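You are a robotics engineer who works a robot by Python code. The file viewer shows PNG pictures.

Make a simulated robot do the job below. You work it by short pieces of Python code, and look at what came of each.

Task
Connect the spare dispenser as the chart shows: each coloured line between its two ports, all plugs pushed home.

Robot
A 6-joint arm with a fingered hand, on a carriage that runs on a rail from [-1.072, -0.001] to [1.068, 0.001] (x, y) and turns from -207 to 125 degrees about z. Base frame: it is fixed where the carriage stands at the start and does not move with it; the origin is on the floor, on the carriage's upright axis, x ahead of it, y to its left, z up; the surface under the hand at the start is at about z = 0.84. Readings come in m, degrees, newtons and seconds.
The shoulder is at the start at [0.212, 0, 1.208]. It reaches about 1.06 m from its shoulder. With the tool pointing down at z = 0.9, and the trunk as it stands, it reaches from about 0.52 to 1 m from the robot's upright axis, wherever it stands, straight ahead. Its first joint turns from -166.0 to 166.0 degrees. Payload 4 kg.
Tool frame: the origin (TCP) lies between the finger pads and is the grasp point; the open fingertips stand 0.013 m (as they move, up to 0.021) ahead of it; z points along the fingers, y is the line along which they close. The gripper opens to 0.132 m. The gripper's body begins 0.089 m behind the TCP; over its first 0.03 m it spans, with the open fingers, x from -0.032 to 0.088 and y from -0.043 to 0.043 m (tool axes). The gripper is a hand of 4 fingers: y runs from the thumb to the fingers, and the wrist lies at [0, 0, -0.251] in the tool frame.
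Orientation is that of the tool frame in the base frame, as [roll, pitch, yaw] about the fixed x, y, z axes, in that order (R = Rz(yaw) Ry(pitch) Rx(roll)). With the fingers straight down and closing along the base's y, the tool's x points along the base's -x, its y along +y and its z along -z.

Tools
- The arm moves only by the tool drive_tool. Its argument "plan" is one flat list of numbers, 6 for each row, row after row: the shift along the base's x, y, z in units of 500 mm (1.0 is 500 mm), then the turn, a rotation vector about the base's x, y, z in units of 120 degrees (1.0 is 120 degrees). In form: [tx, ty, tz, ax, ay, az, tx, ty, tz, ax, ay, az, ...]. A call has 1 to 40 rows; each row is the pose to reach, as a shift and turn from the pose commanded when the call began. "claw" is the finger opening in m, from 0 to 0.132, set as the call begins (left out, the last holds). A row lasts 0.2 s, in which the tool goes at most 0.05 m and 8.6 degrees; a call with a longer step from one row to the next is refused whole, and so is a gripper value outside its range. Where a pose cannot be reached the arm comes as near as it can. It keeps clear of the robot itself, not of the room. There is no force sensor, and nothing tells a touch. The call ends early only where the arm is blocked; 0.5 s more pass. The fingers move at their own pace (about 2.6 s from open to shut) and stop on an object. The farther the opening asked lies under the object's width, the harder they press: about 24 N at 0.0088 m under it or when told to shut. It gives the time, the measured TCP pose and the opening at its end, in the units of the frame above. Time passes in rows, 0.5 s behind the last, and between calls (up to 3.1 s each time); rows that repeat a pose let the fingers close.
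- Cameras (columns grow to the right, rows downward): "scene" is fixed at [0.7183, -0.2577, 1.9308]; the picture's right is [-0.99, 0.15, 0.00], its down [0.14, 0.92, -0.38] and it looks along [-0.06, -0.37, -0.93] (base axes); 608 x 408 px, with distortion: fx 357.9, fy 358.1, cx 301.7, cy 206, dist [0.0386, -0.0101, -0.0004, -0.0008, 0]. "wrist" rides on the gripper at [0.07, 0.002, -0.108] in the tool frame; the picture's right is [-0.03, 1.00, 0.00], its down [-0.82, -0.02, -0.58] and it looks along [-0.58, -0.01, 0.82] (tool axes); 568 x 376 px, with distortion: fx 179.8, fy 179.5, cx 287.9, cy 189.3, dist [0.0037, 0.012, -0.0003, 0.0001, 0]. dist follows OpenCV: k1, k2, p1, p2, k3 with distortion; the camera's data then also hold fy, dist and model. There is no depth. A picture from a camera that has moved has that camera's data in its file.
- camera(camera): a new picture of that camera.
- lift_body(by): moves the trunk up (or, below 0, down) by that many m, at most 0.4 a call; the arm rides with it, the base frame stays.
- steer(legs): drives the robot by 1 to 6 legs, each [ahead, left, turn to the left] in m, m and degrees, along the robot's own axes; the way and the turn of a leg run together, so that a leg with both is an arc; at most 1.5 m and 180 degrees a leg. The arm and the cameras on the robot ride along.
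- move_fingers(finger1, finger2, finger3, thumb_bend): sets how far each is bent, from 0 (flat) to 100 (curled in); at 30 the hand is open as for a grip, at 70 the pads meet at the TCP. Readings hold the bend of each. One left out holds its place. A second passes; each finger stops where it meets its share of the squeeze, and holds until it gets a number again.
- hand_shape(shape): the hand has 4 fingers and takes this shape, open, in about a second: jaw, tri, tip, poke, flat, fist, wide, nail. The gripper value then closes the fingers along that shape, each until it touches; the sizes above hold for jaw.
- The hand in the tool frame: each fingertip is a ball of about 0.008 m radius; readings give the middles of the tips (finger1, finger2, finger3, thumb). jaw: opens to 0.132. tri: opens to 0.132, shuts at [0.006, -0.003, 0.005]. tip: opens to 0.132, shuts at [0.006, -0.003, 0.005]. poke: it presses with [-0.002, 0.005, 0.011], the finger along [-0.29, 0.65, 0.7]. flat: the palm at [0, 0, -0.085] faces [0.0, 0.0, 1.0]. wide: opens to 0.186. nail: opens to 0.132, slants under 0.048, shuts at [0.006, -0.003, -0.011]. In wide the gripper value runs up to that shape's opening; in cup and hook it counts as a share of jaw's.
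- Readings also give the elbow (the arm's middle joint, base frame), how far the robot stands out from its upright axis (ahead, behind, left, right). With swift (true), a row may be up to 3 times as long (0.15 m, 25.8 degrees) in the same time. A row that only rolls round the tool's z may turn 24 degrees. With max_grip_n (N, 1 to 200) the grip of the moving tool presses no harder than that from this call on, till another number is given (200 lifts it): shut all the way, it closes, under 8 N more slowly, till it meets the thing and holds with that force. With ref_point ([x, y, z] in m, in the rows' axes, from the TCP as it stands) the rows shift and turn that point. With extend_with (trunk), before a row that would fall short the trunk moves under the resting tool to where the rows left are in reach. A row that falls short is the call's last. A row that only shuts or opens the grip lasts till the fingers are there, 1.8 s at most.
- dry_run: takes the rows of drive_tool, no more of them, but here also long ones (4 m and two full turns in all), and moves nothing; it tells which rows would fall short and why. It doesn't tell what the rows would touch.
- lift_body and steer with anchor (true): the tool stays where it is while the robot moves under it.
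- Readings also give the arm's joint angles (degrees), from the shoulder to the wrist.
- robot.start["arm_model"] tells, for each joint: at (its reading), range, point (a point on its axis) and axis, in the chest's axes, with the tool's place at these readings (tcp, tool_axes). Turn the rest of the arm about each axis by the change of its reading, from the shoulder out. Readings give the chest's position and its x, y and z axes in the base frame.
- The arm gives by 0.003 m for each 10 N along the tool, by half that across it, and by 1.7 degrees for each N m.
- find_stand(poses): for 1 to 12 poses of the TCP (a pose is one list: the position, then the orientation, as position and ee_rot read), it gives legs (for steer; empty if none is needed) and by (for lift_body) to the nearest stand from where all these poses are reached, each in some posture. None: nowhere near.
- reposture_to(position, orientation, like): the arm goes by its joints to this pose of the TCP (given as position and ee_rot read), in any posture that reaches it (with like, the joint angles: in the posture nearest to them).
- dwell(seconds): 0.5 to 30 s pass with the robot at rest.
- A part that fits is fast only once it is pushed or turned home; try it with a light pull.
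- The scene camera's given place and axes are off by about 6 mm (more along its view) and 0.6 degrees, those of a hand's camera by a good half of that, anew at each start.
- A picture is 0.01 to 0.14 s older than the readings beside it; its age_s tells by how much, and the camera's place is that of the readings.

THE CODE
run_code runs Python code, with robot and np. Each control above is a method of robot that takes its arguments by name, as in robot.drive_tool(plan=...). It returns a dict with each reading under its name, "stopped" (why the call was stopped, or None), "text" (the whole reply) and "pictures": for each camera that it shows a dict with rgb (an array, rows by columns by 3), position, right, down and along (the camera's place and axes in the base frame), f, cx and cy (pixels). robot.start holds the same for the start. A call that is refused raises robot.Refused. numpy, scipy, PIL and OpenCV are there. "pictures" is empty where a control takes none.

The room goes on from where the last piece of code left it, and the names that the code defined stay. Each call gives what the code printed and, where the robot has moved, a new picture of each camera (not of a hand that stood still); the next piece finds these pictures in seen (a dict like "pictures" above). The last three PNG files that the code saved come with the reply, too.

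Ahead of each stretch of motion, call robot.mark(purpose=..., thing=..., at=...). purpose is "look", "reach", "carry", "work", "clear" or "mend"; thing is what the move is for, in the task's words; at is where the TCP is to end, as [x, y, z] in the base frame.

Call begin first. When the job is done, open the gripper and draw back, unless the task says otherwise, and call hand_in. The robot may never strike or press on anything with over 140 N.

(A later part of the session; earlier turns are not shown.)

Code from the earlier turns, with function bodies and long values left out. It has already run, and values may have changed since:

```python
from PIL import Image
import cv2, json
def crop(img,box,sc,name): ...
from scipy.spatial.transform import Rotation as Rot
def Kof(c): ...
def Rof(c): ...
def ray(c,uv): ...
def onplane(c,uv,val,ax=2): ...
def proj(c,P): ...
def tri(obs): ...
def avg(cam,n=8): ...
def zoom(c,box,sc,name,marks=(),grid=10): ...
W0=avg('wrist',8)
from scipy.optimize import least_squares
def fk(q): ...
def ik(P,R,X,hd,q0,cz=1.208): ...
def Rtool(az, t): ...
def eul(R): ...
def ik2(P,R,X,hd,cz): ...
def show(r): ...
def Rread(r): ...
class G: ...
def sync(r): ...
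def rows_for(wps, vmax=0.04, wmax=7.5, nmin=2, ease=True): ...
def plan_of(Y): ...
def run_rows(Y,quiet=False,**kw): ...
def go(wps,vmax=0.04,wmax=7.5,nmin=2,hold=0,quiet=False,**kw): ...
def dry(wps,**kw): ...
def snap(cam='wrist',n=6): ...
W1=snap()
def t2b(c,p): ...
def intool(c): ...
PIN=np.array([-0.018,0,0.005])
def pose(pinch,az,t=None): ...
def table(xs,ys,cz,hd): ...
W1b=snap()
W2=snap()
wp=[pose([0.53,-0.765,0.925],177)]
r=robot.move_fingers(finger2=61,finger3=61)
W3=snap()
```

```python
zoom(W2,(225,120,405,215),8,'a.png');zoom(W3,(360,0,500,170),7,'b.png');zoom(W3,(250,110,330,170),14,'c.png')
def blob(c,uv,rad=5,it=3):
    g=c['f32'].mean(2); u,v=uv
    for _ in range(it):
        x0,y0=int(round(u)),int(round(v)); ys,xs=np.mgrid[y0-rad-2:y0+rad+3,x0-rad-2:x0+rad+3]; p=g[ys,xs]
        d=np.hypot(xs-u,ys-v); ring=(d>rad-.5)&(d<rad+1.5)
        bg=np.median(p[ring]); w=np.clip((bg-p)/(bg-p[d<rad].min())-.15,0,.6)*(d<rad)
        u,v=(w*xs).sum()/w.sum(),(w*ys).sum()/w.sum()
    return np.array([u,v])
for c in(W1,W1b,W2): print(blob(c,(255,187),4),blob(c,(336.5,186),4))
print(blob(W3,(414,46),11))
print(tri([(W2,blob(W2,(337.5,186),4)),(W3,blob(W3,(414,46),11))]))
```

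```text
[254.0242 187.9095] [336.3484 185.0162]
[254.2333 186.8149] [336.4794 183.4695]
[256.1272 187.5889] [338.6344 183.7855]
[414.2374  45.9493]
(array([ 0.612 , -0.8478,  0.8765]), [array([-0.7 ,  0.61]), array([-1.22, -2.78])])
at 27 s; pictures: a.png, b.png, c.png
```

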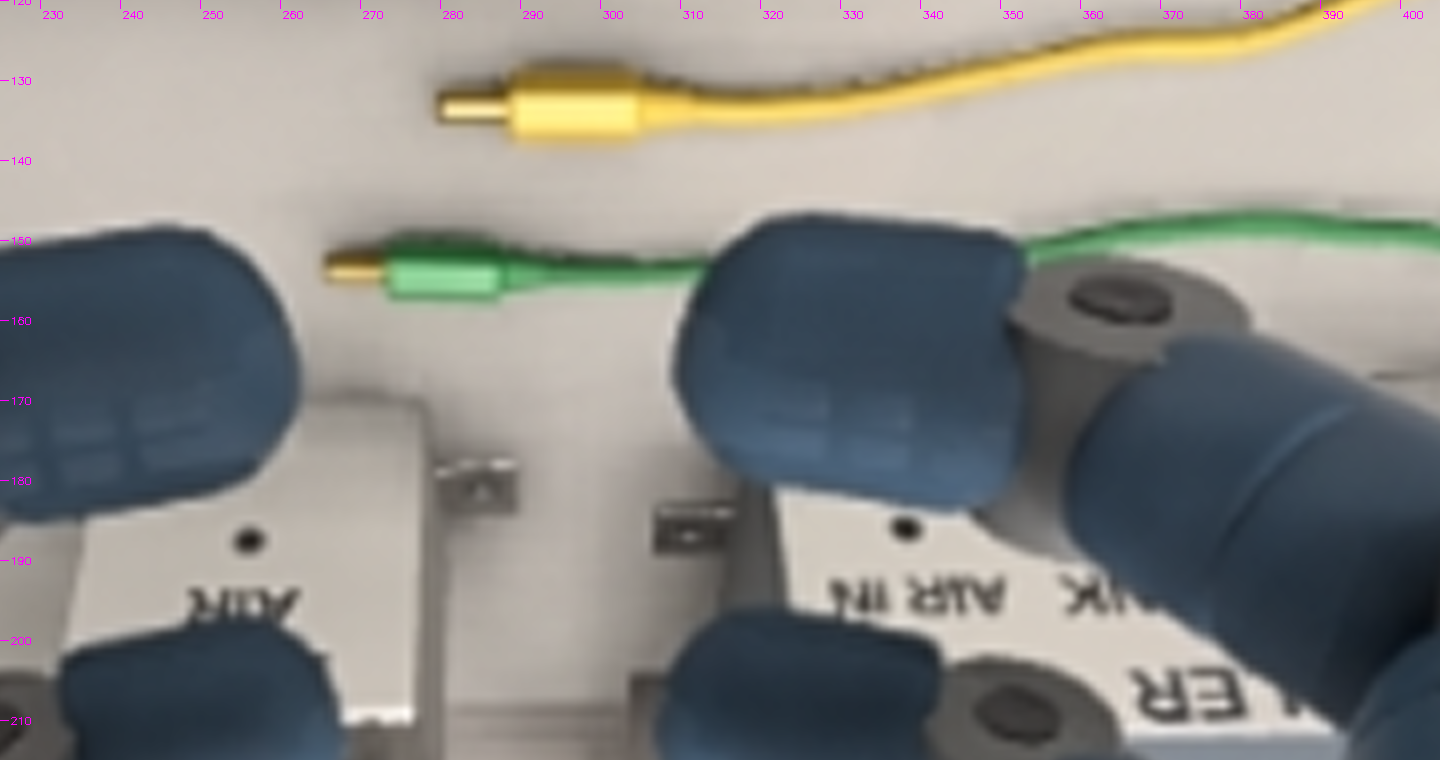

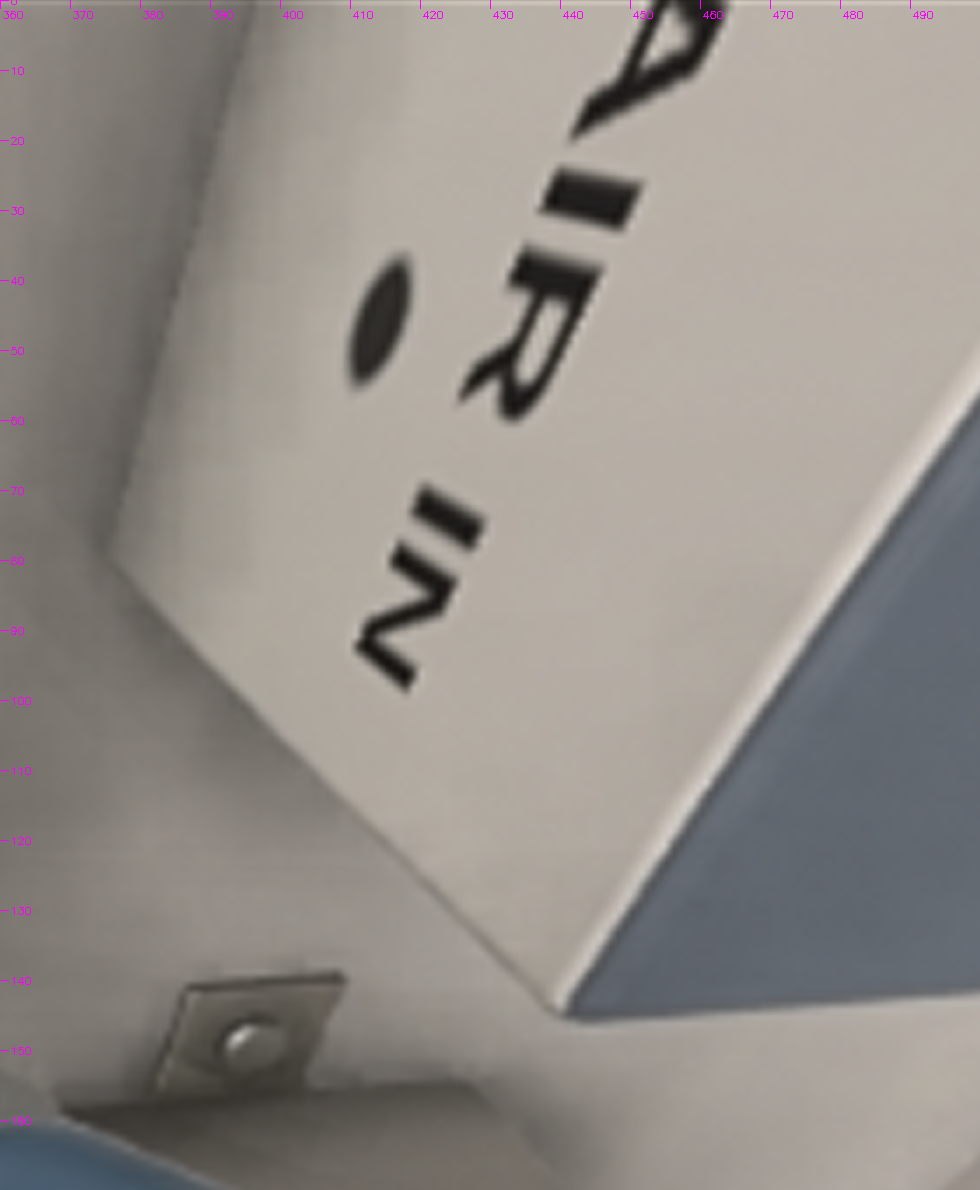

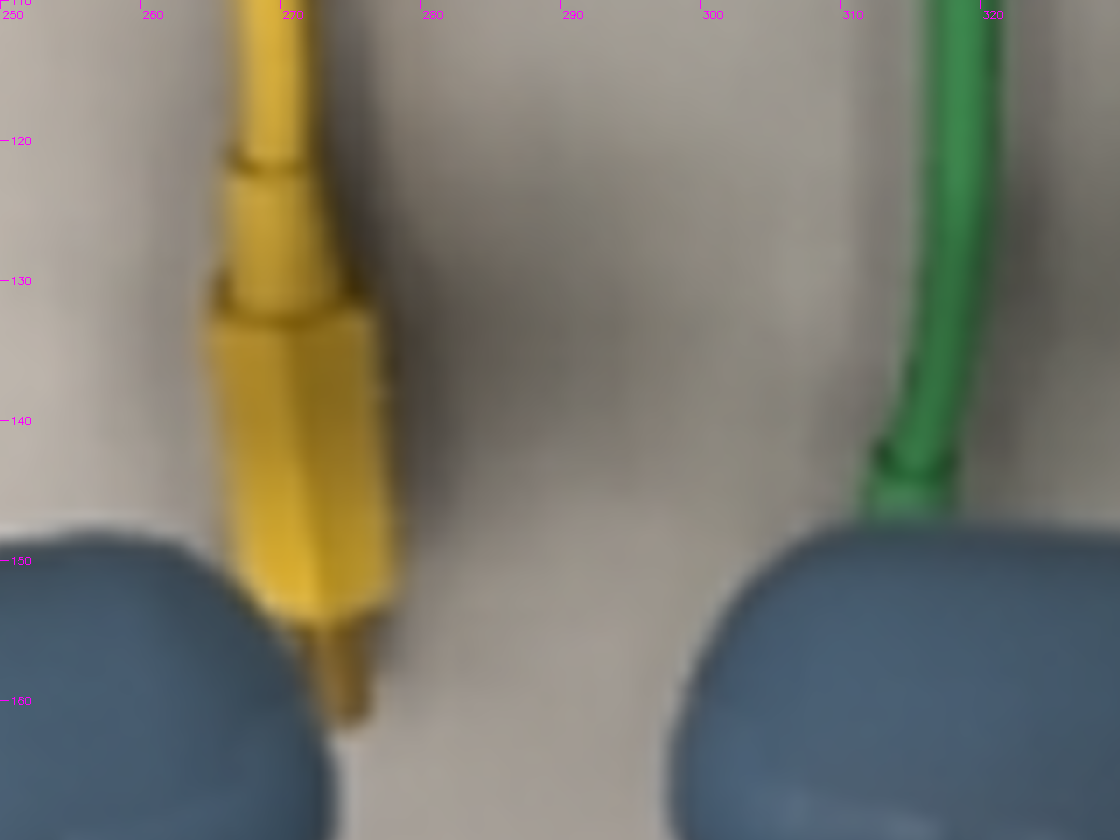

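```python
c0=intool(W1); CP0=np.array([0.07,0.002,-0.108]); 
Rs=[intool(c) for c in(W0,W1,W1b,W2,W3)]
print([c['position'] for c in Rs])
CP0=np.mean([c['position'] for c in Rs],0); CR0=Rot.from_matrix([Rof(c) for c in Rs]).mean().as_matrix()
class Cal: dp=np.zeros(3); dr=np.zeros(3)
def mkcam(c,P,R,dp=None,dr=None):
    dp=Cal.dp if dp is None else dp; dr=Cal.dr if dr is None else dr
    d=dict(c); Rc=R@Rot.from_rotvec(dr).as_matrix()@CR0
    d['position']=P+R@(CP0+dp); d['right'],d['down'],d['along']=Rc.T; d['tP']=P; d['tR']=R; return d
def meanpose(c):
    if 'cmdP' not in c: return c['rP'],c['rR']
    return (c['rP']+c['cmdP'])/2, Rot.from_matrix([c['rR'],c['cmdR']]).mean().as_matrix()
def cam(c): return mkcam(c,*meanpose(c))
V={'W0':W0,'W1':W1,'W2':W2,'W3':W3}
OBS=[('W2','tank',(256.1,187.6)),('W1','tank',(254,187.9)),('W2','airin',(338.2,186.0)),('W1','airin',(336,186.4)),('W3','airin',(414.2,45.9)),
('W2','ytip',(279.5,133.5)),('W1','ytip',(277.3,133.9)),('W3','ytip',(275,160.7)),('W0','ytip',(206.8,203.3)),
('W2','yrel',(311.5,133.8)),('W1','yrel',(309.2,134.2)),('W3','yrel',(269.1,120.5)),
('W2','grel',(293.5,154.3)),('W1','grel',(291.2,154.8)),('W3','grel',(315.4,142.6)),
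('W2','tscrew',(285,181.3)),('W3','tscrew',(396.3,149.2)),('W0','tscrew',(0,0)),
('W2','ttab1',(289.3,178)),('W3','ttab1',(386.7,141)),('W2','ttab2',(289.8,184.2)),('W3','ttab2',(409,139.2)),
('W0','blkfront',(221.6,171.2)),('W1','blkfront',(199.6,96.3)),('W0','bluetip',(227.3,186.8)),('W1','bluetip',(231.8,92.8)),('W3','bluetip',(232.5,191.5))]
OBS=[o for o in OBS if o[2]!=(0,0)]
def BA(V,OBS,extra=None,old=('W0','W1'),verbose=True):
    vs=list(V); names=sorted({o[1] for o in OBS}); nv=len(vs)
    X0={}
    for n in names:
        ob=[(cam(V[v]),uv) for v,m,uv in OBS if m==n]
        X0[n]=tri(ob)[0] if len(ob)>1 else onplane(*ob[0],-.845,1)
    x0=np.r_[Cal.dp,Cal.dr,np.zeros(6*nv+3),np.concatenate([X0[n] for n in names])]
    MP={v:meanpose(V[v]) for v in vs}
    def unpack(x):
        cs={}
        for i,v in enumerate(vs):
            e=x[6+6*i:12+6*i]; P,R=MP[v]
            P=P+e[:3]+(x[6+6*nv:9+6*nv] if v in old else 0); R=Rot.from_rotvec(e[3:]).as_matrix()@R
            cs[v]=mkcam(V[v],P,R,x[:3],x[3:6])
        return cs,{n:x[9+6*nv+3*j:12+6*nv+3*j] for j,n in enumerate(names)}
    def f(x):
        cs,X=unpack(x); res=[x[:3]/.003,x[3:6]/np.radians(.35),x[6+6*nv:9+6*nv]/np.array([.002,.002,.0005])]
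        for i in range(nv): res+=[x[6+6*i:9+6*i]/.0006,x[9+6*i:12+6*i]/np.radians(.2)]
        res+=[(proj(cs[o[0]],X[o[1]])-np.array(o[2]))/.4 for o in OBS]
        ct=mkcam(W3,np.zeros(3),np.eye(3),x[:3],x[3:6])
        res.append((proj(ct,[[-.018,0,-.001],[.018,0,-.0106]])[:,0]-[287.6,286.0])/.5)
        if extra: res.append(np.atleast_1d(extra(X,ct)))
        return np.concatenate(res)
    o=least_squares(f,x0,loss='soft_l1',f_scale=2,x_scale=1e-3); cs,X=unpack(o.x)
    cov=np.linalg.inv(o.jac.T@o.jac); sd=np.sqrt(np.diag(cov))
    if verbose:
        print('cost',o.cost,'dp',o.x[:3]*1e3,sd[:3]*1e3,'dr',np.degrees(o.x[3:6]),np.degrees(sd[3:6]),'old',o.x[6+6*nv:9+6*nv]*1e3)
        for j,n in enumerate(names): print(n,X[n],(sd[9+6*nv+3*j:12+6*nv+3*j]*1e3).round(1),[ (v,*np.round(proj(cs[v],X[n])-uv,1).tolist()) for v,m,uv in OBS if m==n and np.abs(proj(cs[v],X[n])-uv).max()>.6])
    return o.x,cs,X
x,cs,X=BA(V,OBS); Cal.dp,Cal.dr=x[:3],x[3:6]
for uv in[(265.3,153.3),(273.3,153.8),(287.8,154.2)]: print(onplane(cs['W2'],uv,X['grel'][2]))
for uv in [(417.3,36.3),(411,55.5),(409.8,47),(418.7,44)]: print(onplane(cs['W3'],uv,X['airin'][1],1))
print(onplane(cs['W3'],(375.5,79.5),X['airin'][1],1),onplane(cs['W3'],(439.5,145),X['airin'][1],1))
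```

```text
[array([ 0.0694,  0.0025, -0.1084]), array([ 0.0695,  0.0031, -0.1075]), array([ 0.0693,  0.0042, -0.1088]), array([ 0.0698,  0.002 , -0.1078]), array([ 0.0715,  0.0009, -0.1086])]
cost 5.64732125147595 dp [-1.4093  0.0571  1.5983] [2.1494 0.4982 2.7387] dr [ 0.1311 -0.4071 -0.0303] [0.2128 0.2684 0.2707] old [ 1.2171 -0.4682 -0.072 ]
airin [ 0.6099 -0.8425  0.888 ] [1.7 1.7 4.3] []
blkfront [ 0.4103 -0.6859  0.8475] [1.4 1.3 4. ] []
bluetip [ 0.4534 -0.6815  0.8487] [1.2 1.  3.8] []
grel [ 0.5266 -0.7946  0.8501] [1.1 1.  4.1] []
tank [ 0.4582 -0.8288  0.8967] [ 35.1 147.1  95.3] []
tscrew [ 0.5073 -0.8869  0.845 ] [1.6 2.4 4.6] []
ttab1 [ 0.518  -0.8735  0.844 ] [1.5 2.2 4.5] []
ttab2 [ 0.5188 -0.8963  0.8447] [1.6 2.6 4.7] []
yrel [ 0.5549 -0.7491  0.8503] [1.1 0.8 3.9] []
ytip [ 0.5049 -0.7481  0.8491] [0.9 0.8 3.9] []
[ 0.4772 -0.7901  0.8501]
[ 0.4911 -0.7918  0.8501]
[ 0.5167 -0.7936  0.8501]
[ 0.6138 -0.8425  0.8875]
[ 0.6057 -0.8425  0.8884]
[ 0.6088 -0.8425  0.8838]
[ 0.6113 -0.8425  0.8918]
[ 0.5817 -0.8425  0.8475] [ 0.5814 -0.8425  0.942 ]
at 27 s; pictures: none, as the robot has not moved
```

```python
for n,c in dict(W1=W1,W1b=W1b,W2=W2,W3=W3).items():
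    Rp=Rof(c)@CR0.T; Pp=c['position']-Rp@CP0
    print(n,'pic-cmd',((Pp-c['cmdP'])*1e3).round(1),np.degrees(Rot.from_matrix(Rp@c['cmdR'].T).as_rotvec()).round(2),'read-cmd',((c['rP']-c['cmdP'])*1e3).round(1),np.degrees(Rot.from_matrix(c['rR']@c['cmdR'].T).as_rotvec()).round(2))
g1=W1['f32'].mean(2).astype(np.uint8)
pts=np.float32([[200,96],[243,92],[287,134],[272,154],[254,188],[283,181],[309,186],[445,112],[533,183],[45,180],[47,212],[35,268],[330,265],[330,289],[248,272],[500,168],[545,30],[482,211],[440,300]]).reshape(-1,1,2)
zs=[.848,.852,.85,.85,.888,.845,.845,.85,.888]
for n,c in dict(W1b=W1b,W2=W2).items():
    p2,st,_=cv2.calcOpticalFlowPyrLK(g1,c['f32'].mean(2).astype(np.uint8),pts,None,winSize=(13,13),maxLevel=1)
    obs=(p2-pts)[:9,0]
    print(n,'obs',obs.round(1).tolist())
    for src in('pic','read','cmd'):
        f=lambda k: k if src=='pic' else mkcam(k,k['rP'],k['rR']) if src=='read' else mkcam(k,k['cmdP'],k['cmdR'])
        pr=np.array([proj(f(c),onplane(f(W1),pts[i,0],zs[i]))-pts[i,0] for i in range(9)])
        print('  ',src,(pr-obs).mean(0),np.sqrt(((pr-obs)**2).mean()))
```

```text
W1 pic-cmd [ 1.5  0.7 -1.1] [-0.22 -0.01  0.16] read-cmd [ 1.   1.4 -0.6] [-0.2  -0.09  0.14]
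W1b pic-cmd [ 0.8 -0.1  0.7] [-0.24 -0.05  0.09] read-cmd [-0.7  0.3 -0.2] [-0.2  -0.09  0.14]
W2 pic-cmd [-1.7 -1.6 -1. ] [ 0.12  0.07 -0.29] read-cmd [-1.3 -1.5 -0.4] [ 0.    0.09 -0.34]
W3 pic-cmd [0.7 1.1 0.8] [ 0.14  0.06 -0.26] read-cmd [-1.1 -0.5  0.9] [ 0.1   0.09 -0.22]
W1b obs [[0.5, -1.399999976158142], [0.5, -1.2999999523162842], [0.5, -1.100000023841858], [0.699999988079071, -1.2000000476837158], [0.20000000298023224, -0.699999988079071], [-0.10000000149011612, -1.2000000476837158], [0.5, -0.800000011920929], [0.10000000149011612, -1.2000000476837158], [-0.20000000298023224, -0.8999999761581421]]
   pic [ 0.1297 -0.1148] 0.3083723482672984
   read [0.824  0.3718] 0.757335042802452
   cmd [-0.2883  1.0869] 0.8359899743094424
W2 obs [[2.0999999046325684, -0.6000000238418579], [2.299999952316284, -0.699999988079071], [2.299999952316284, -0.5], [1.399999976158142, -0.5], [2.0999999046325684, -0.30000001192092896], [2.200000047683716, -0.699999988079071], [1.899999976158142, -0.30000001192092896], [4.0, -1.7000000476837158], [6.0, -1.0]]
   pic [0.6074 0.0799] 0.5754649493021601
   read [ 0.369  -0.4546] 0.7248522454272732
   cmd [-2.7025  0.698 ] 2.2084041772920697
at 27 s; pictures: none, as the robot has not moved
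```

```python
def picpose(c):
    Rp=Rof(c)@CR0.T; return c['position']-Rp@CP0,Rp
def meanpose(c):
    P,R=picpose(c); return .75*P+.25*c['rP'], Rot.from_matrix([R,c['rR']]).mean(weights=[3,1]).as_matrix()
x,cs,X=BA(V,OBS,verbose=False); Cal.dp,Cal.dr=x[:3],x[3:6]; print(x[:6],X['grel'],X['airin'])
r=go([pose([0.509,-0.7925,0.880],176)],vmax=0.025); show(r)
W4=snap()
zoom(W4,(200,120,380,260),7,'a.png',marks=proj(cam(W4),t2b(W4,W4['tips'])))
```

```text
[-0.0021 -0.      0.0003  0.0012 -0.0075 -0.0009] [ 0.5265 -0.7938  0.8521] [ 0.6097 -0.8421  0.8894]
4 rows; cmd [ 0.5276 -0.7938  0.8811] err mm [-0.5 -0.3 -0.7] deg [ 0.2  -0.01 -0.34] w 0.0146 q [50.3, 34.3, 0.0, 94.0, -15.1, 53.3, 11.1] t 28.9
stopped None; clock 28.9; position [0.5271, -0.7941, 0.8804]; ee_rot [-179.8, 12.0, -4.3]; width 0.0146; shape fingers; bend [71.0, 61.0, 61.0, 97.0]; fingertips [[0.0188, 0.0154, -0.0108], [-0.0182, 0.0228, 0.005], [-0.018, -0.0233, 0.0051], [0.018, -0.0157, -0.0103]]; joint angles [50.3, 34.3, 0.0, 94.0, -15.1, 53.3, 11.1]; chest position [0.6042, -0.2072, 1.0008]; robot x, y, heading [0.3745, 0.0013, -42.0];
at 29 s; pictures: scene, wrist, a.png
```

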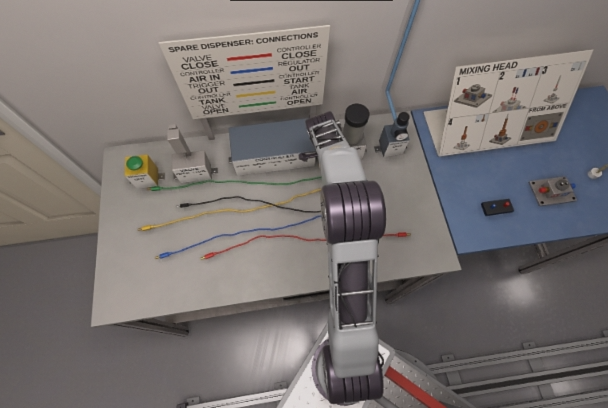

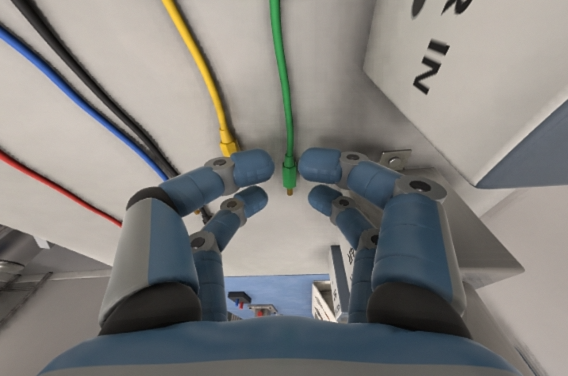

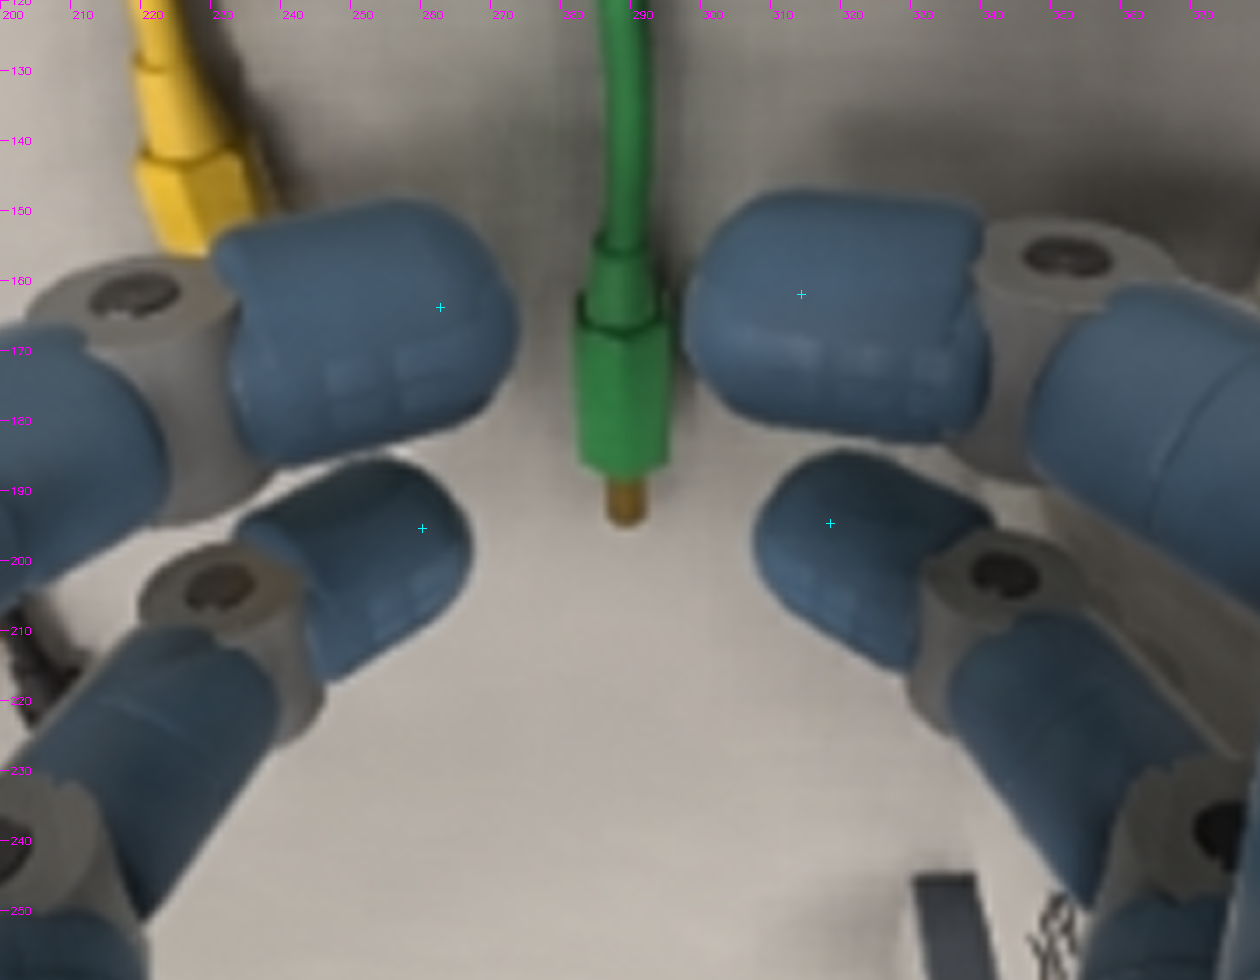

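```python
zoom(W4,(350,40,520,210),7,'b.png');zoom(W4,(270,140,310,200),18,'c.png')
V['W4']=W4
OBS+=[('W4','grel',(288.5,154.0)),('W4','gtip',(289.5,192.8)),('W2','gtip',(265.3,153.3)),('W1','gtip',(263.1,153.6)),('W4','yrel',(222,127.6)),
 ('W3','ctlTR',(439.5,145)),('W3','ctlBR',(375.5,79.5))]
```

```text
at 29 s; pictures: b.png, c.png
```

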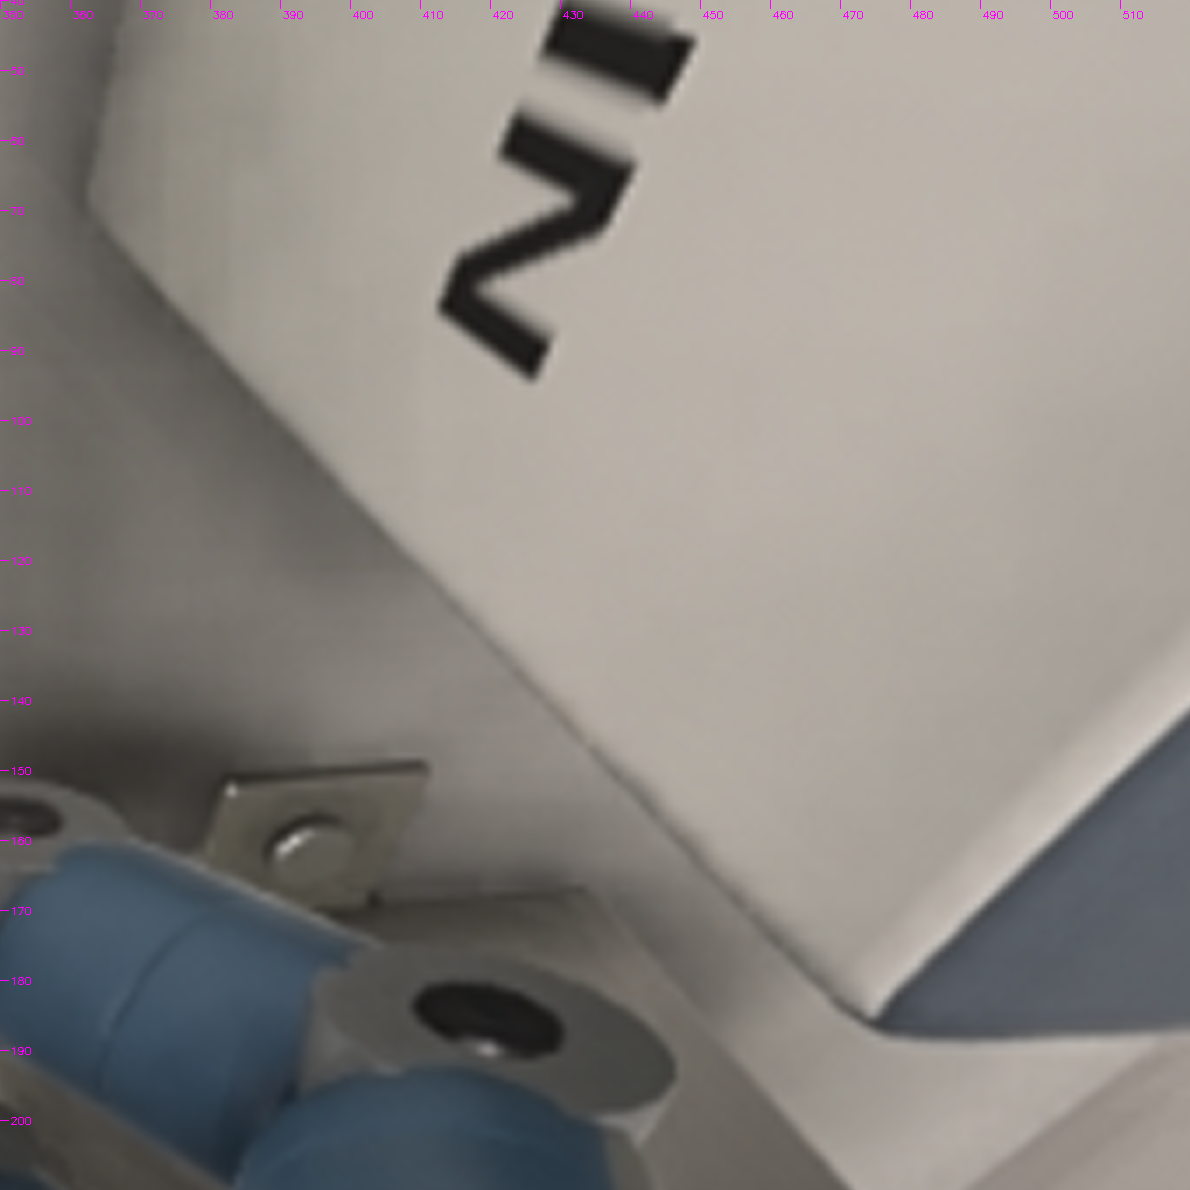

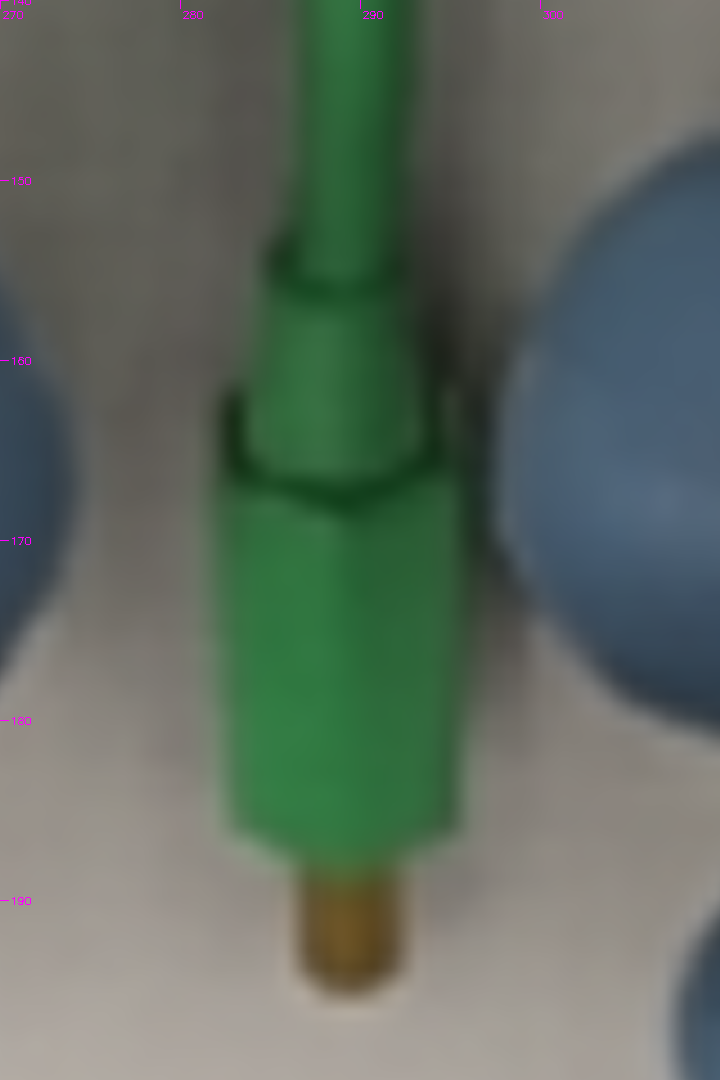

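```python
OBS+=[('W4','ctlTR',(474.5,185.8)),('W4','ctlBR',(362.3,69.5)),('W4','ttab1',(382.3,151.3)),('W4','ttab2',(411.3,149.5)),('W4','tscrew',(394.3,161.7)),
('W3','N1',(418.3,98.7)),('W3','N2',(410.3,92.3)),('W4','N1',(426.3,94.3)),('W4','N2',(412.5,83.7))]
def fingv(X,ct):
    return (proj(ct,[[-.018,0,-.001],[.018,0,-.0106],[-.018,0,.005]])[:,1]-[202.6,166.2,197.9])/1.2
x,cs,X=BA(V,OBS,fingv); Cal.dp,Cal.dr=x[:3],x[3:6]
print(x[6:36].reshape(-1,6)*[1e3,1e3,1e3,57.3,57.3,57.3])
```

```text
cost 10.624631544777216 dp [-0.3691 -0.1663  2.5476] [1.168  0.4776 1.3954] dr [ 0.0117 -0.4768 -0.1635] [0.1987 0.2329 0.2524] old [ 0.5614 -0.3375 -0.0845]
N1 [ 0.5872 -0.8493  0.8996] [4.4 6.5 9.7] []
N2 [ 0.59   -0.845   0.8961] [3.9 5.7 9.6] []
airin [ 0.6108 -0.8424  0.8862] [1.2 1.2 1.9] []
blkfront [ 0.411  -0.6853  0.846 ] [1.2 1.2 1.8] []
bluetip [ 0.4542 -0.6804  0.8478] [1.  0.9 1.4] []
ctlBR [ 0.581  -0.8437  0.842 ] [2.1 2.2 5.9] []
ctlTR [ 0.5807 -0.8442  0.9386] [1.5 1.3 1.5] []
grel [ 0.5274 -0.794   0.8483] [0.9 0.6 1.4] []
gtip [ 0.4778 -0.7906  0.8472] [1.  0.7 1.4] []
tank [ 0.4578 -0.8331  0.8919] [ 24.7 105.2  68. ] []
tscrew [ 0.5081 -0.8856  0.8447] [1.5 1.5 2.1] [('W2', -0.3, 0.8)]
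ttab1 [ 0.5186 -0.8731  0.8426] [1.3 1.4 2. ] []
ttab2 [ 0.5194 -0.8956  0.8439] [1.4 1.7 2.2] []
yrel [ 0.5556 -0.7483  0.8488] [0.9 0.7 1.2] []
ytip [ 0.5056 -0.7472  0.8479] [0.8 0.7 1.3] []
[[-0.0023 -0.0205  0.0264 -0.0266 -0.0111 -0.0161]
 [ 0.0524 -0.0098 -0.1489 -0.0016 -0.0763 -0.1532]
 [ 0.3565  0.2318  0.0569 -0.0543 -0.09    0.0546]
 [-0.0677  0.0436 -0.1747  0.117   0.0974 -0.0273]
 [-0.3367 -0.2459  0.2421  0.0341 -0.024   0.2637]]
at 29 s; pictures: none, as the robot has not moved
```

```python
def pinch_of(c):
    P,R=meanpose(c); return P+R@PIN
print(pinch_of(W4))
r=go([pose([0.5087,-0.7926,0.8505],176.2)],vmax=0.015); show(r)
W5=snap(); print(pinch_of(W5))
zoom(W5,(230,140,350,240),10,'a.png',marks=proj(cam(W5),[X['gtip'],X['grel']]))
```

```text
[ 0.5095 -0.791   0.879 ]
4 rows; cmd [ 0.5273 -0.7938  0.8516] err mm [-0.2 -0.9 -0.5] deg [ 0.29 -0.02  0.04] w 0.0146 q [50.3, 36.5, 0.0, 95.2, -15.8, 50.0, 11.7] t 30.1
stopped None; clock 30.1; position [0.5271, -0.7947, 0.8511]; ee_rot [-179.7, 12.0, -3.7]; width 0.0146; shape fingers; bend [71.0, 61.0, 61.0, 52.0]; fingertips [[0.0188, 0.0154, -0.0108], [-0.0182, 0.0228, 0.005], [-0.018, -0.0233, 0.0051], [0.018, -0.0157, -0.0103]]; joint angles [50.3, 36.5, 0.0, 95.2, -15.8, 50.0, 11.7]; chest position [0.6042, -0.2072, 1.0007]; robot x, y, heading [0.3745, 0.0013, -42.0]; 
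[ 0.5088 -0.7933  0.8505]
at 30 s; pictures: scene, wrist, a.png
```

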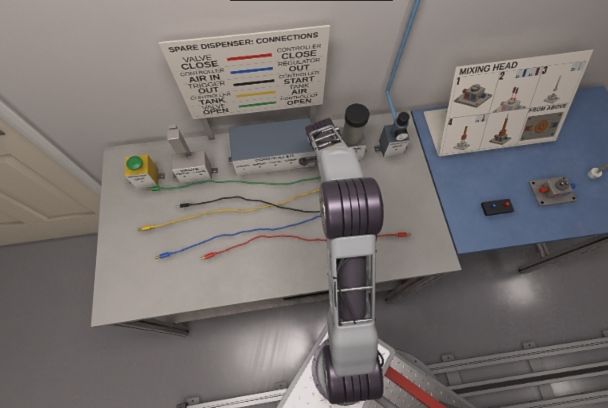

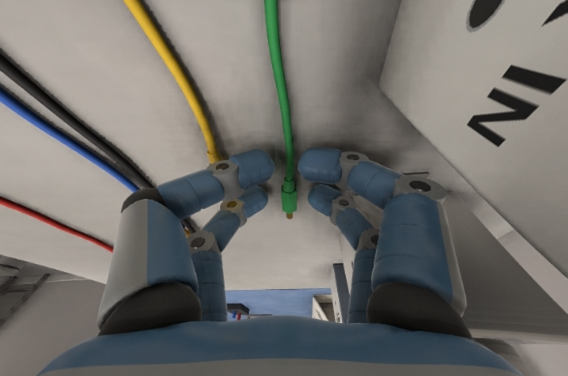

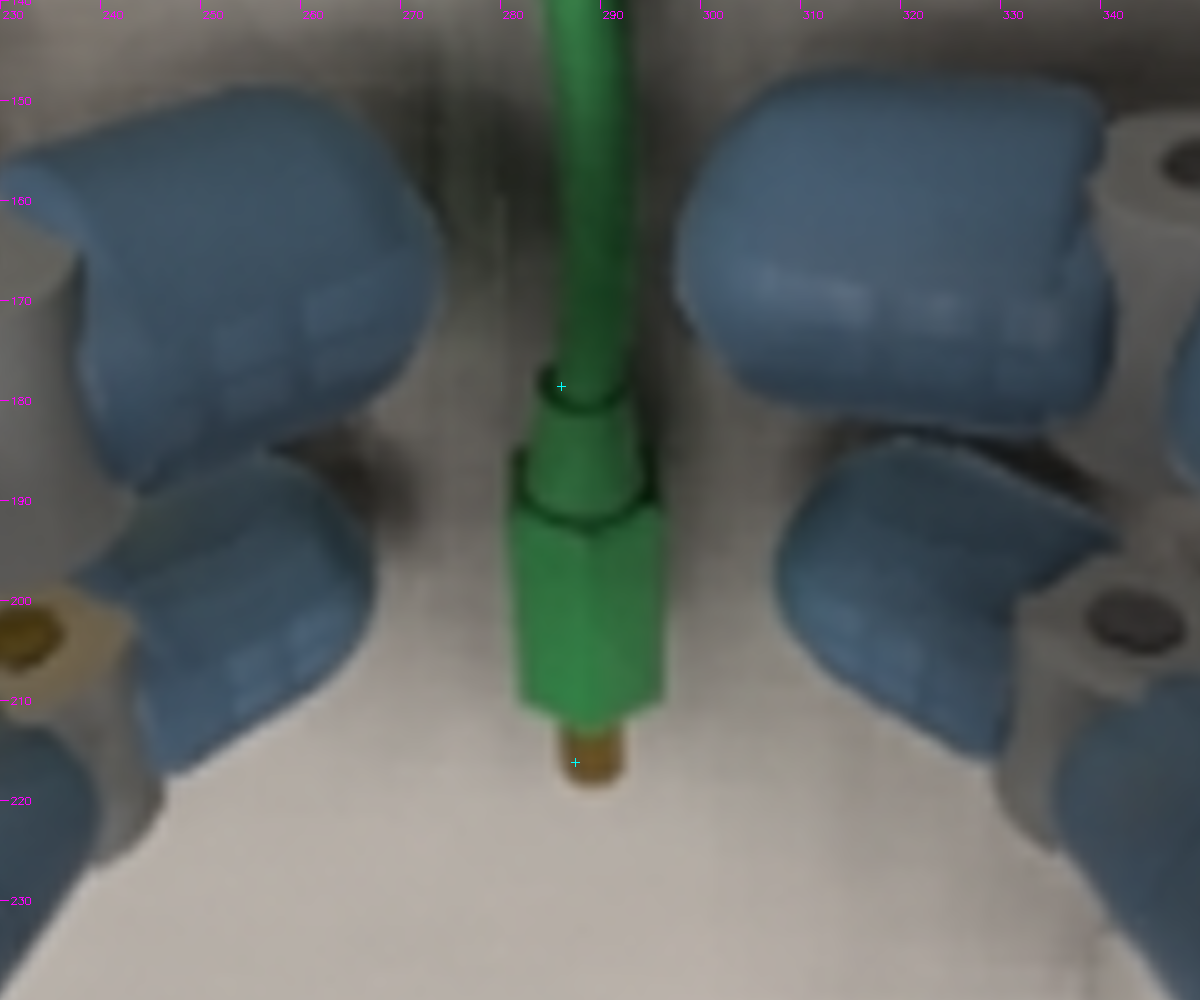

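```python
ims=[cv2.resize(c['rgb'][130:330,90:290],None,fx=3,fy=3,interpolation=cv2.INTER_CUBIC) for c in(W3,W4,W5)]
Image.fromarray(np.concatenate(ims,1)).save('a.png')
Image.fromarray(cv2.resize(np.clip((W5['f32']/255)**.7*255,0,255).astype(np.uint8),None,fx=3,fy=3,interpolation=cv2.INTER_CUBIC)).save('b.png')
```

```text
at 30 s; pictures: a.png, b.png
```

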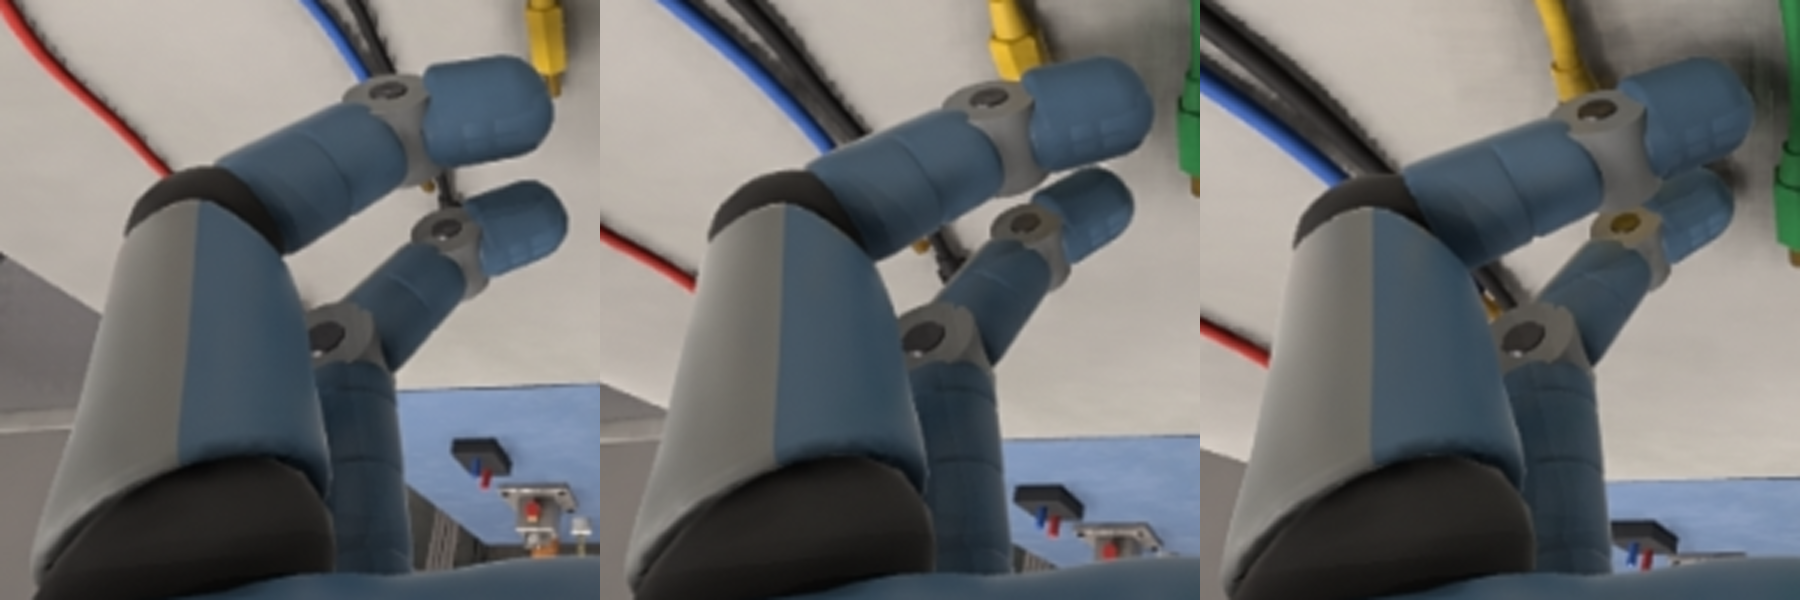

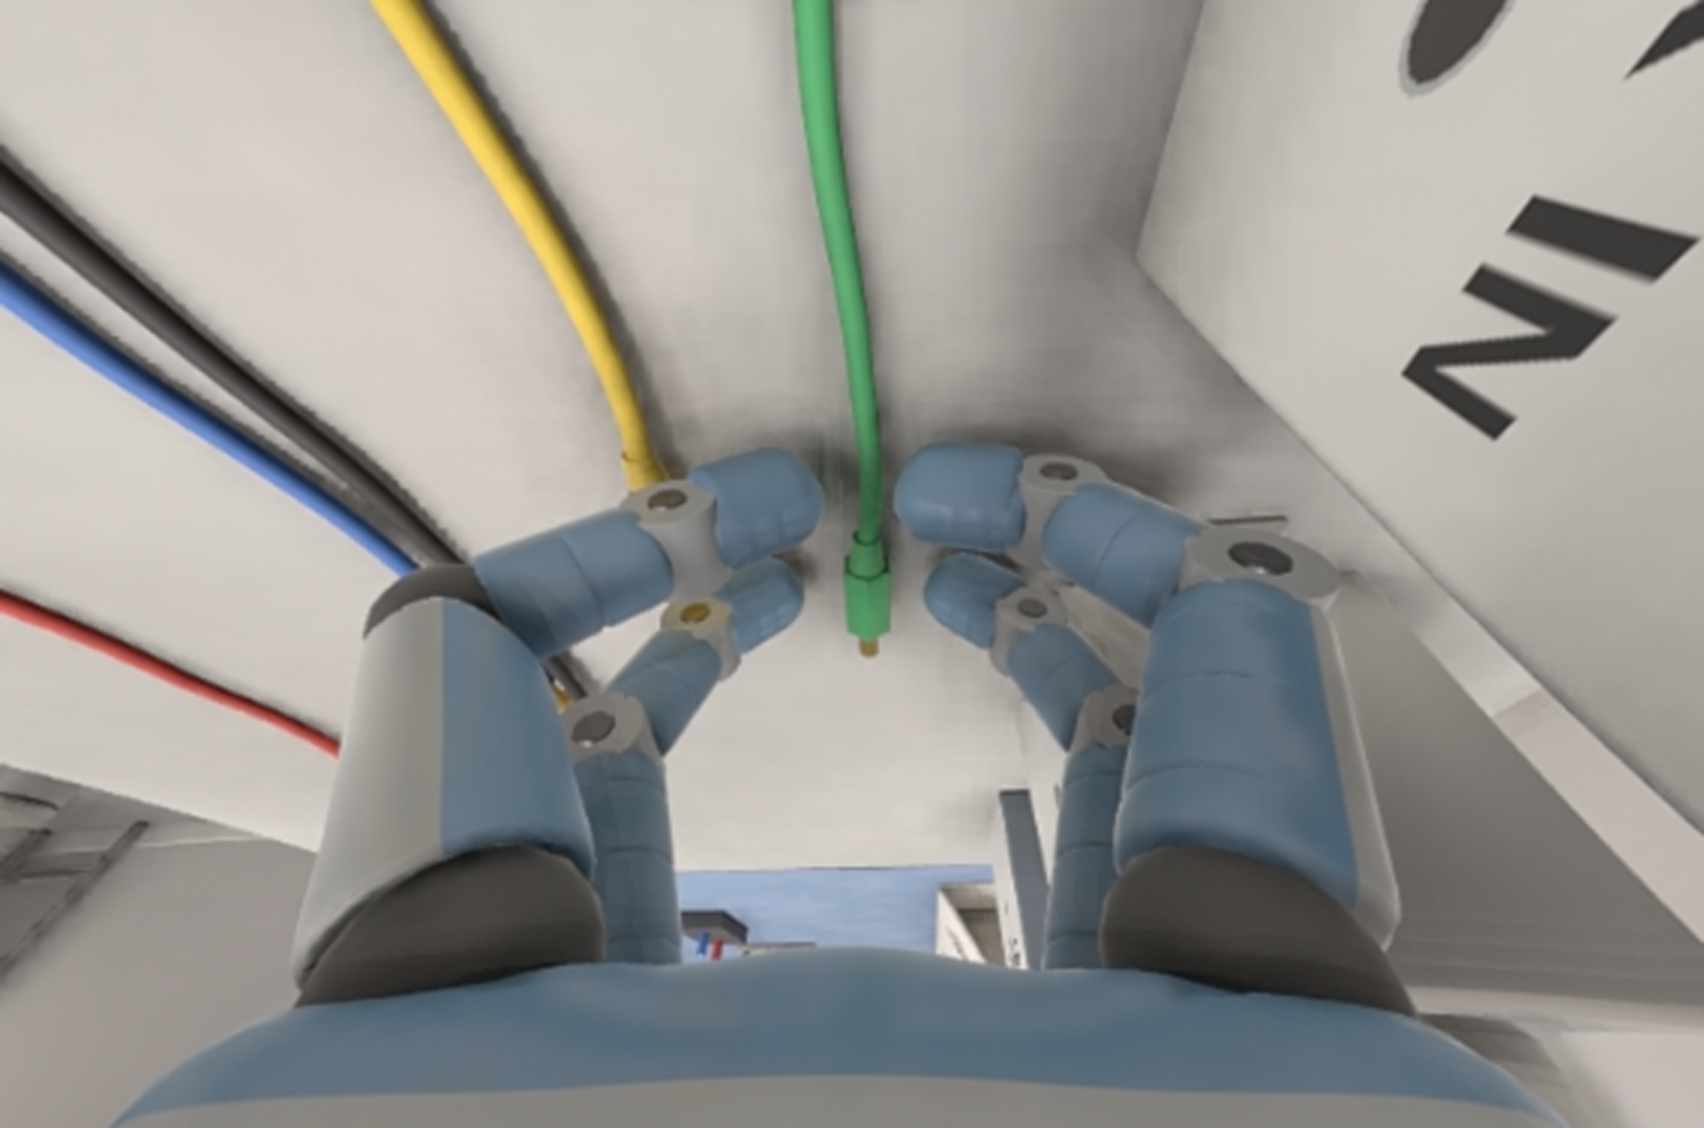

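```python
r=go([pose([0.5087,-0.7930,0.8485],176.2)],nmin=1); show(r)
W6=snap(n=4); print(pinch_of(W6))
r=robot.move_fingers(finger2=76,finger3=76); G.r=r; show(r)
W7=snap()
ims=[cv2.resize(c['rgb'][165:235,250:330],None,fx=7,fy=7,interpolation=cv2.INTER_CUBIC) for c in(W5,W6,W7)]
Image.fromarray(np.concatenate(ims,1)).save('a.png')
```

```text
1 rows; cmd [ 0.5273 -0.7942  0.8496] err mm [-0.3 -0.7  1.1] deg [0.3  0.08 0.04] w 0.0144 q [50.3, 36.5, 0.0, 95.2, -15.9, 49.9, 11.8] t 30.7
stopped None; clock 30.7; position [0.527, -0.7949, 0.8507]; ee_rot [-179.7, 12.1, -3.7]; width 0.0144; shape fingers; bend [71.0, 61.0, 61.0, 52.0]; fingertips [[0.0188, 0.0154, -0.0108], [-0.0182, 0.0228, 0.005], [-0.018, -0.0233, 0.0051], [0.018, -0.0157, -0.0103]]; joint angles [50.3, 36.5, 0.0, 95.2, -15.9, 49.9, 11.8]; chest position [0.6042, -0.2071, 1.0008]; robot x, y, heading [0.3745, 0.0013, -42.0]; 
[ 0.5087 -0.7935  0.8501]
stopped None; clock 31.7; position [0.5261, -0.7946, 0.8507]; ee_rot [-179.7, 12.1, -3.7]; width 0.015; shape fingers; bend [71.0, 69.0, 67.0, 55.0]; fingertips [[0.0188, 0.0154, -0.0108], [-0.0178, 0.0112, 0.0035], [-0.0177, -0.013, 0.0048], [0.018, -0.0157, -0.0103]]; joint angles [50.3, 36.6, 0.0, 95.2, -15.8, 49.9, 11.8]; chest position [0.6042, -0.2071, 1.0008]; robot x, y, heading [0.3745, 0.0013, -42.0];
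at 32 s; pictures: scene, wrist, a.png
```

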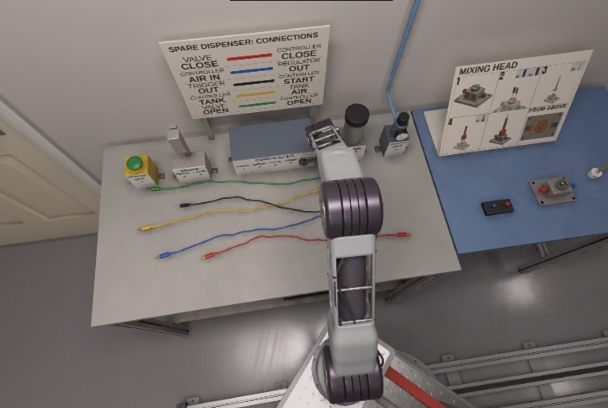

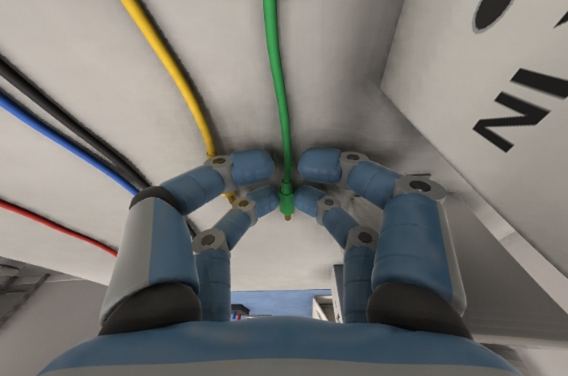

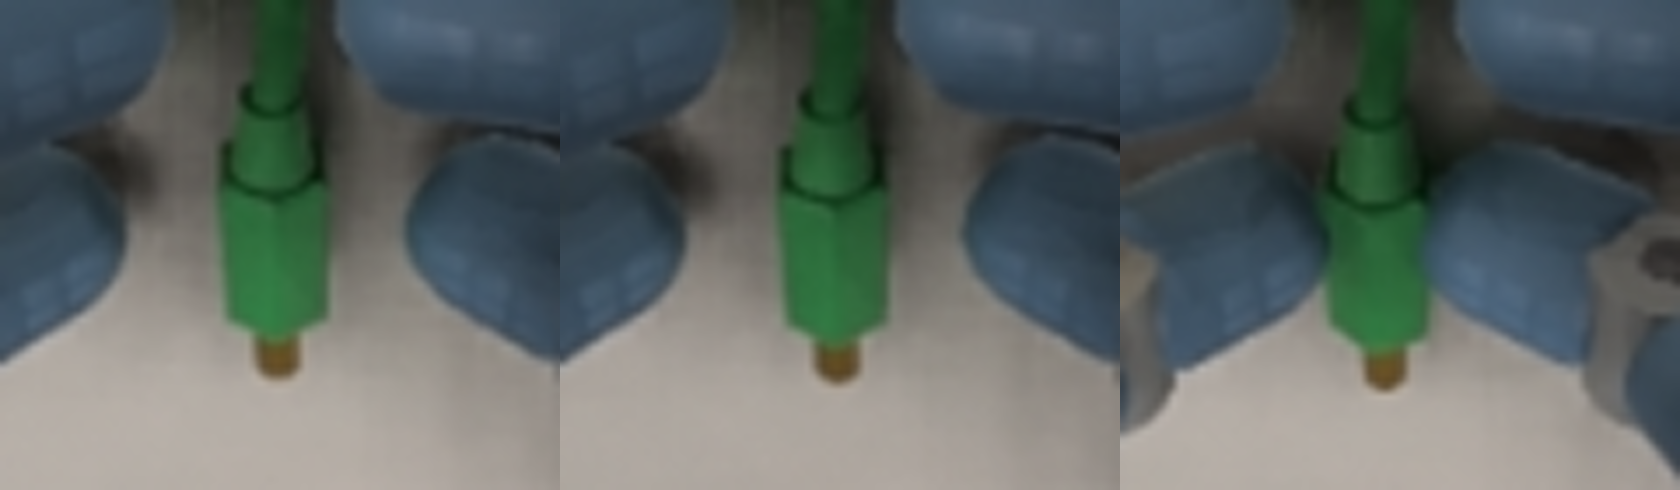

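```python
robot.mark(purpose='carry',thing='green line, near plug, to CONTROLLER OPEN',at=[0.765,-0.805,0.887])
r=go([pose([0.5087,-0.7925,0.865],176.2),pose([0.505,-0.780,0.905],176.2)],vmax=0.016); show(r)
W8=snap()
def side(cs,box=(250,165,330,235),sc=7,name='a.png',gam=1):
    x0,y0,x1,y1=box
    ims=[cv2.resize((np.clip(c['f32'][y0:y1,x0:x1]/255,0,1)**gam*255).astype(np.uint8),None,fx=sc,fy=sc,interpolation=cv2.INTER_CUBIC) for c in cs]
    Image.fromarray(np.concatenate(ims,1)).save(name)
side([W7,W8],sc=9)
```

```text
6 rows; cmd [ 0.5236 -0.7812  0.9061] err mm [ 0.8 -0.1 -0.8] deg [ 0.2  -0.01 -0.14] w 0.0146 q [50.8, 31.0, 0.0, 95.5, -14.7, 54.8, 9.6] t 33.4
stopped None; clock 33.4; position [0.5244, -0.7813, 0.9053]; ee_rot [-179.8, 12.0, -3.9]; width 0.0146; shape fingers; bend [71.0, 69.0, 66.0, 97.0]; fingertips [[0.0188, 0.0154, -0.0108], [-0.0189, 0.0101, 0.0036], [-0.0179, -0.0149, 0.0053], [0.018, -0.0157, -0.0103]]; joint angles [50.8, 31.0, 0.0, 95.5, -14.7, 54.8, 9.6]; chest position [0.6042, -0.2072, 1.0007]; robot x, y, heading [0.3745, 0.0013, -42.0];
at 33 s; pictures: scene, wrist, a.png
```

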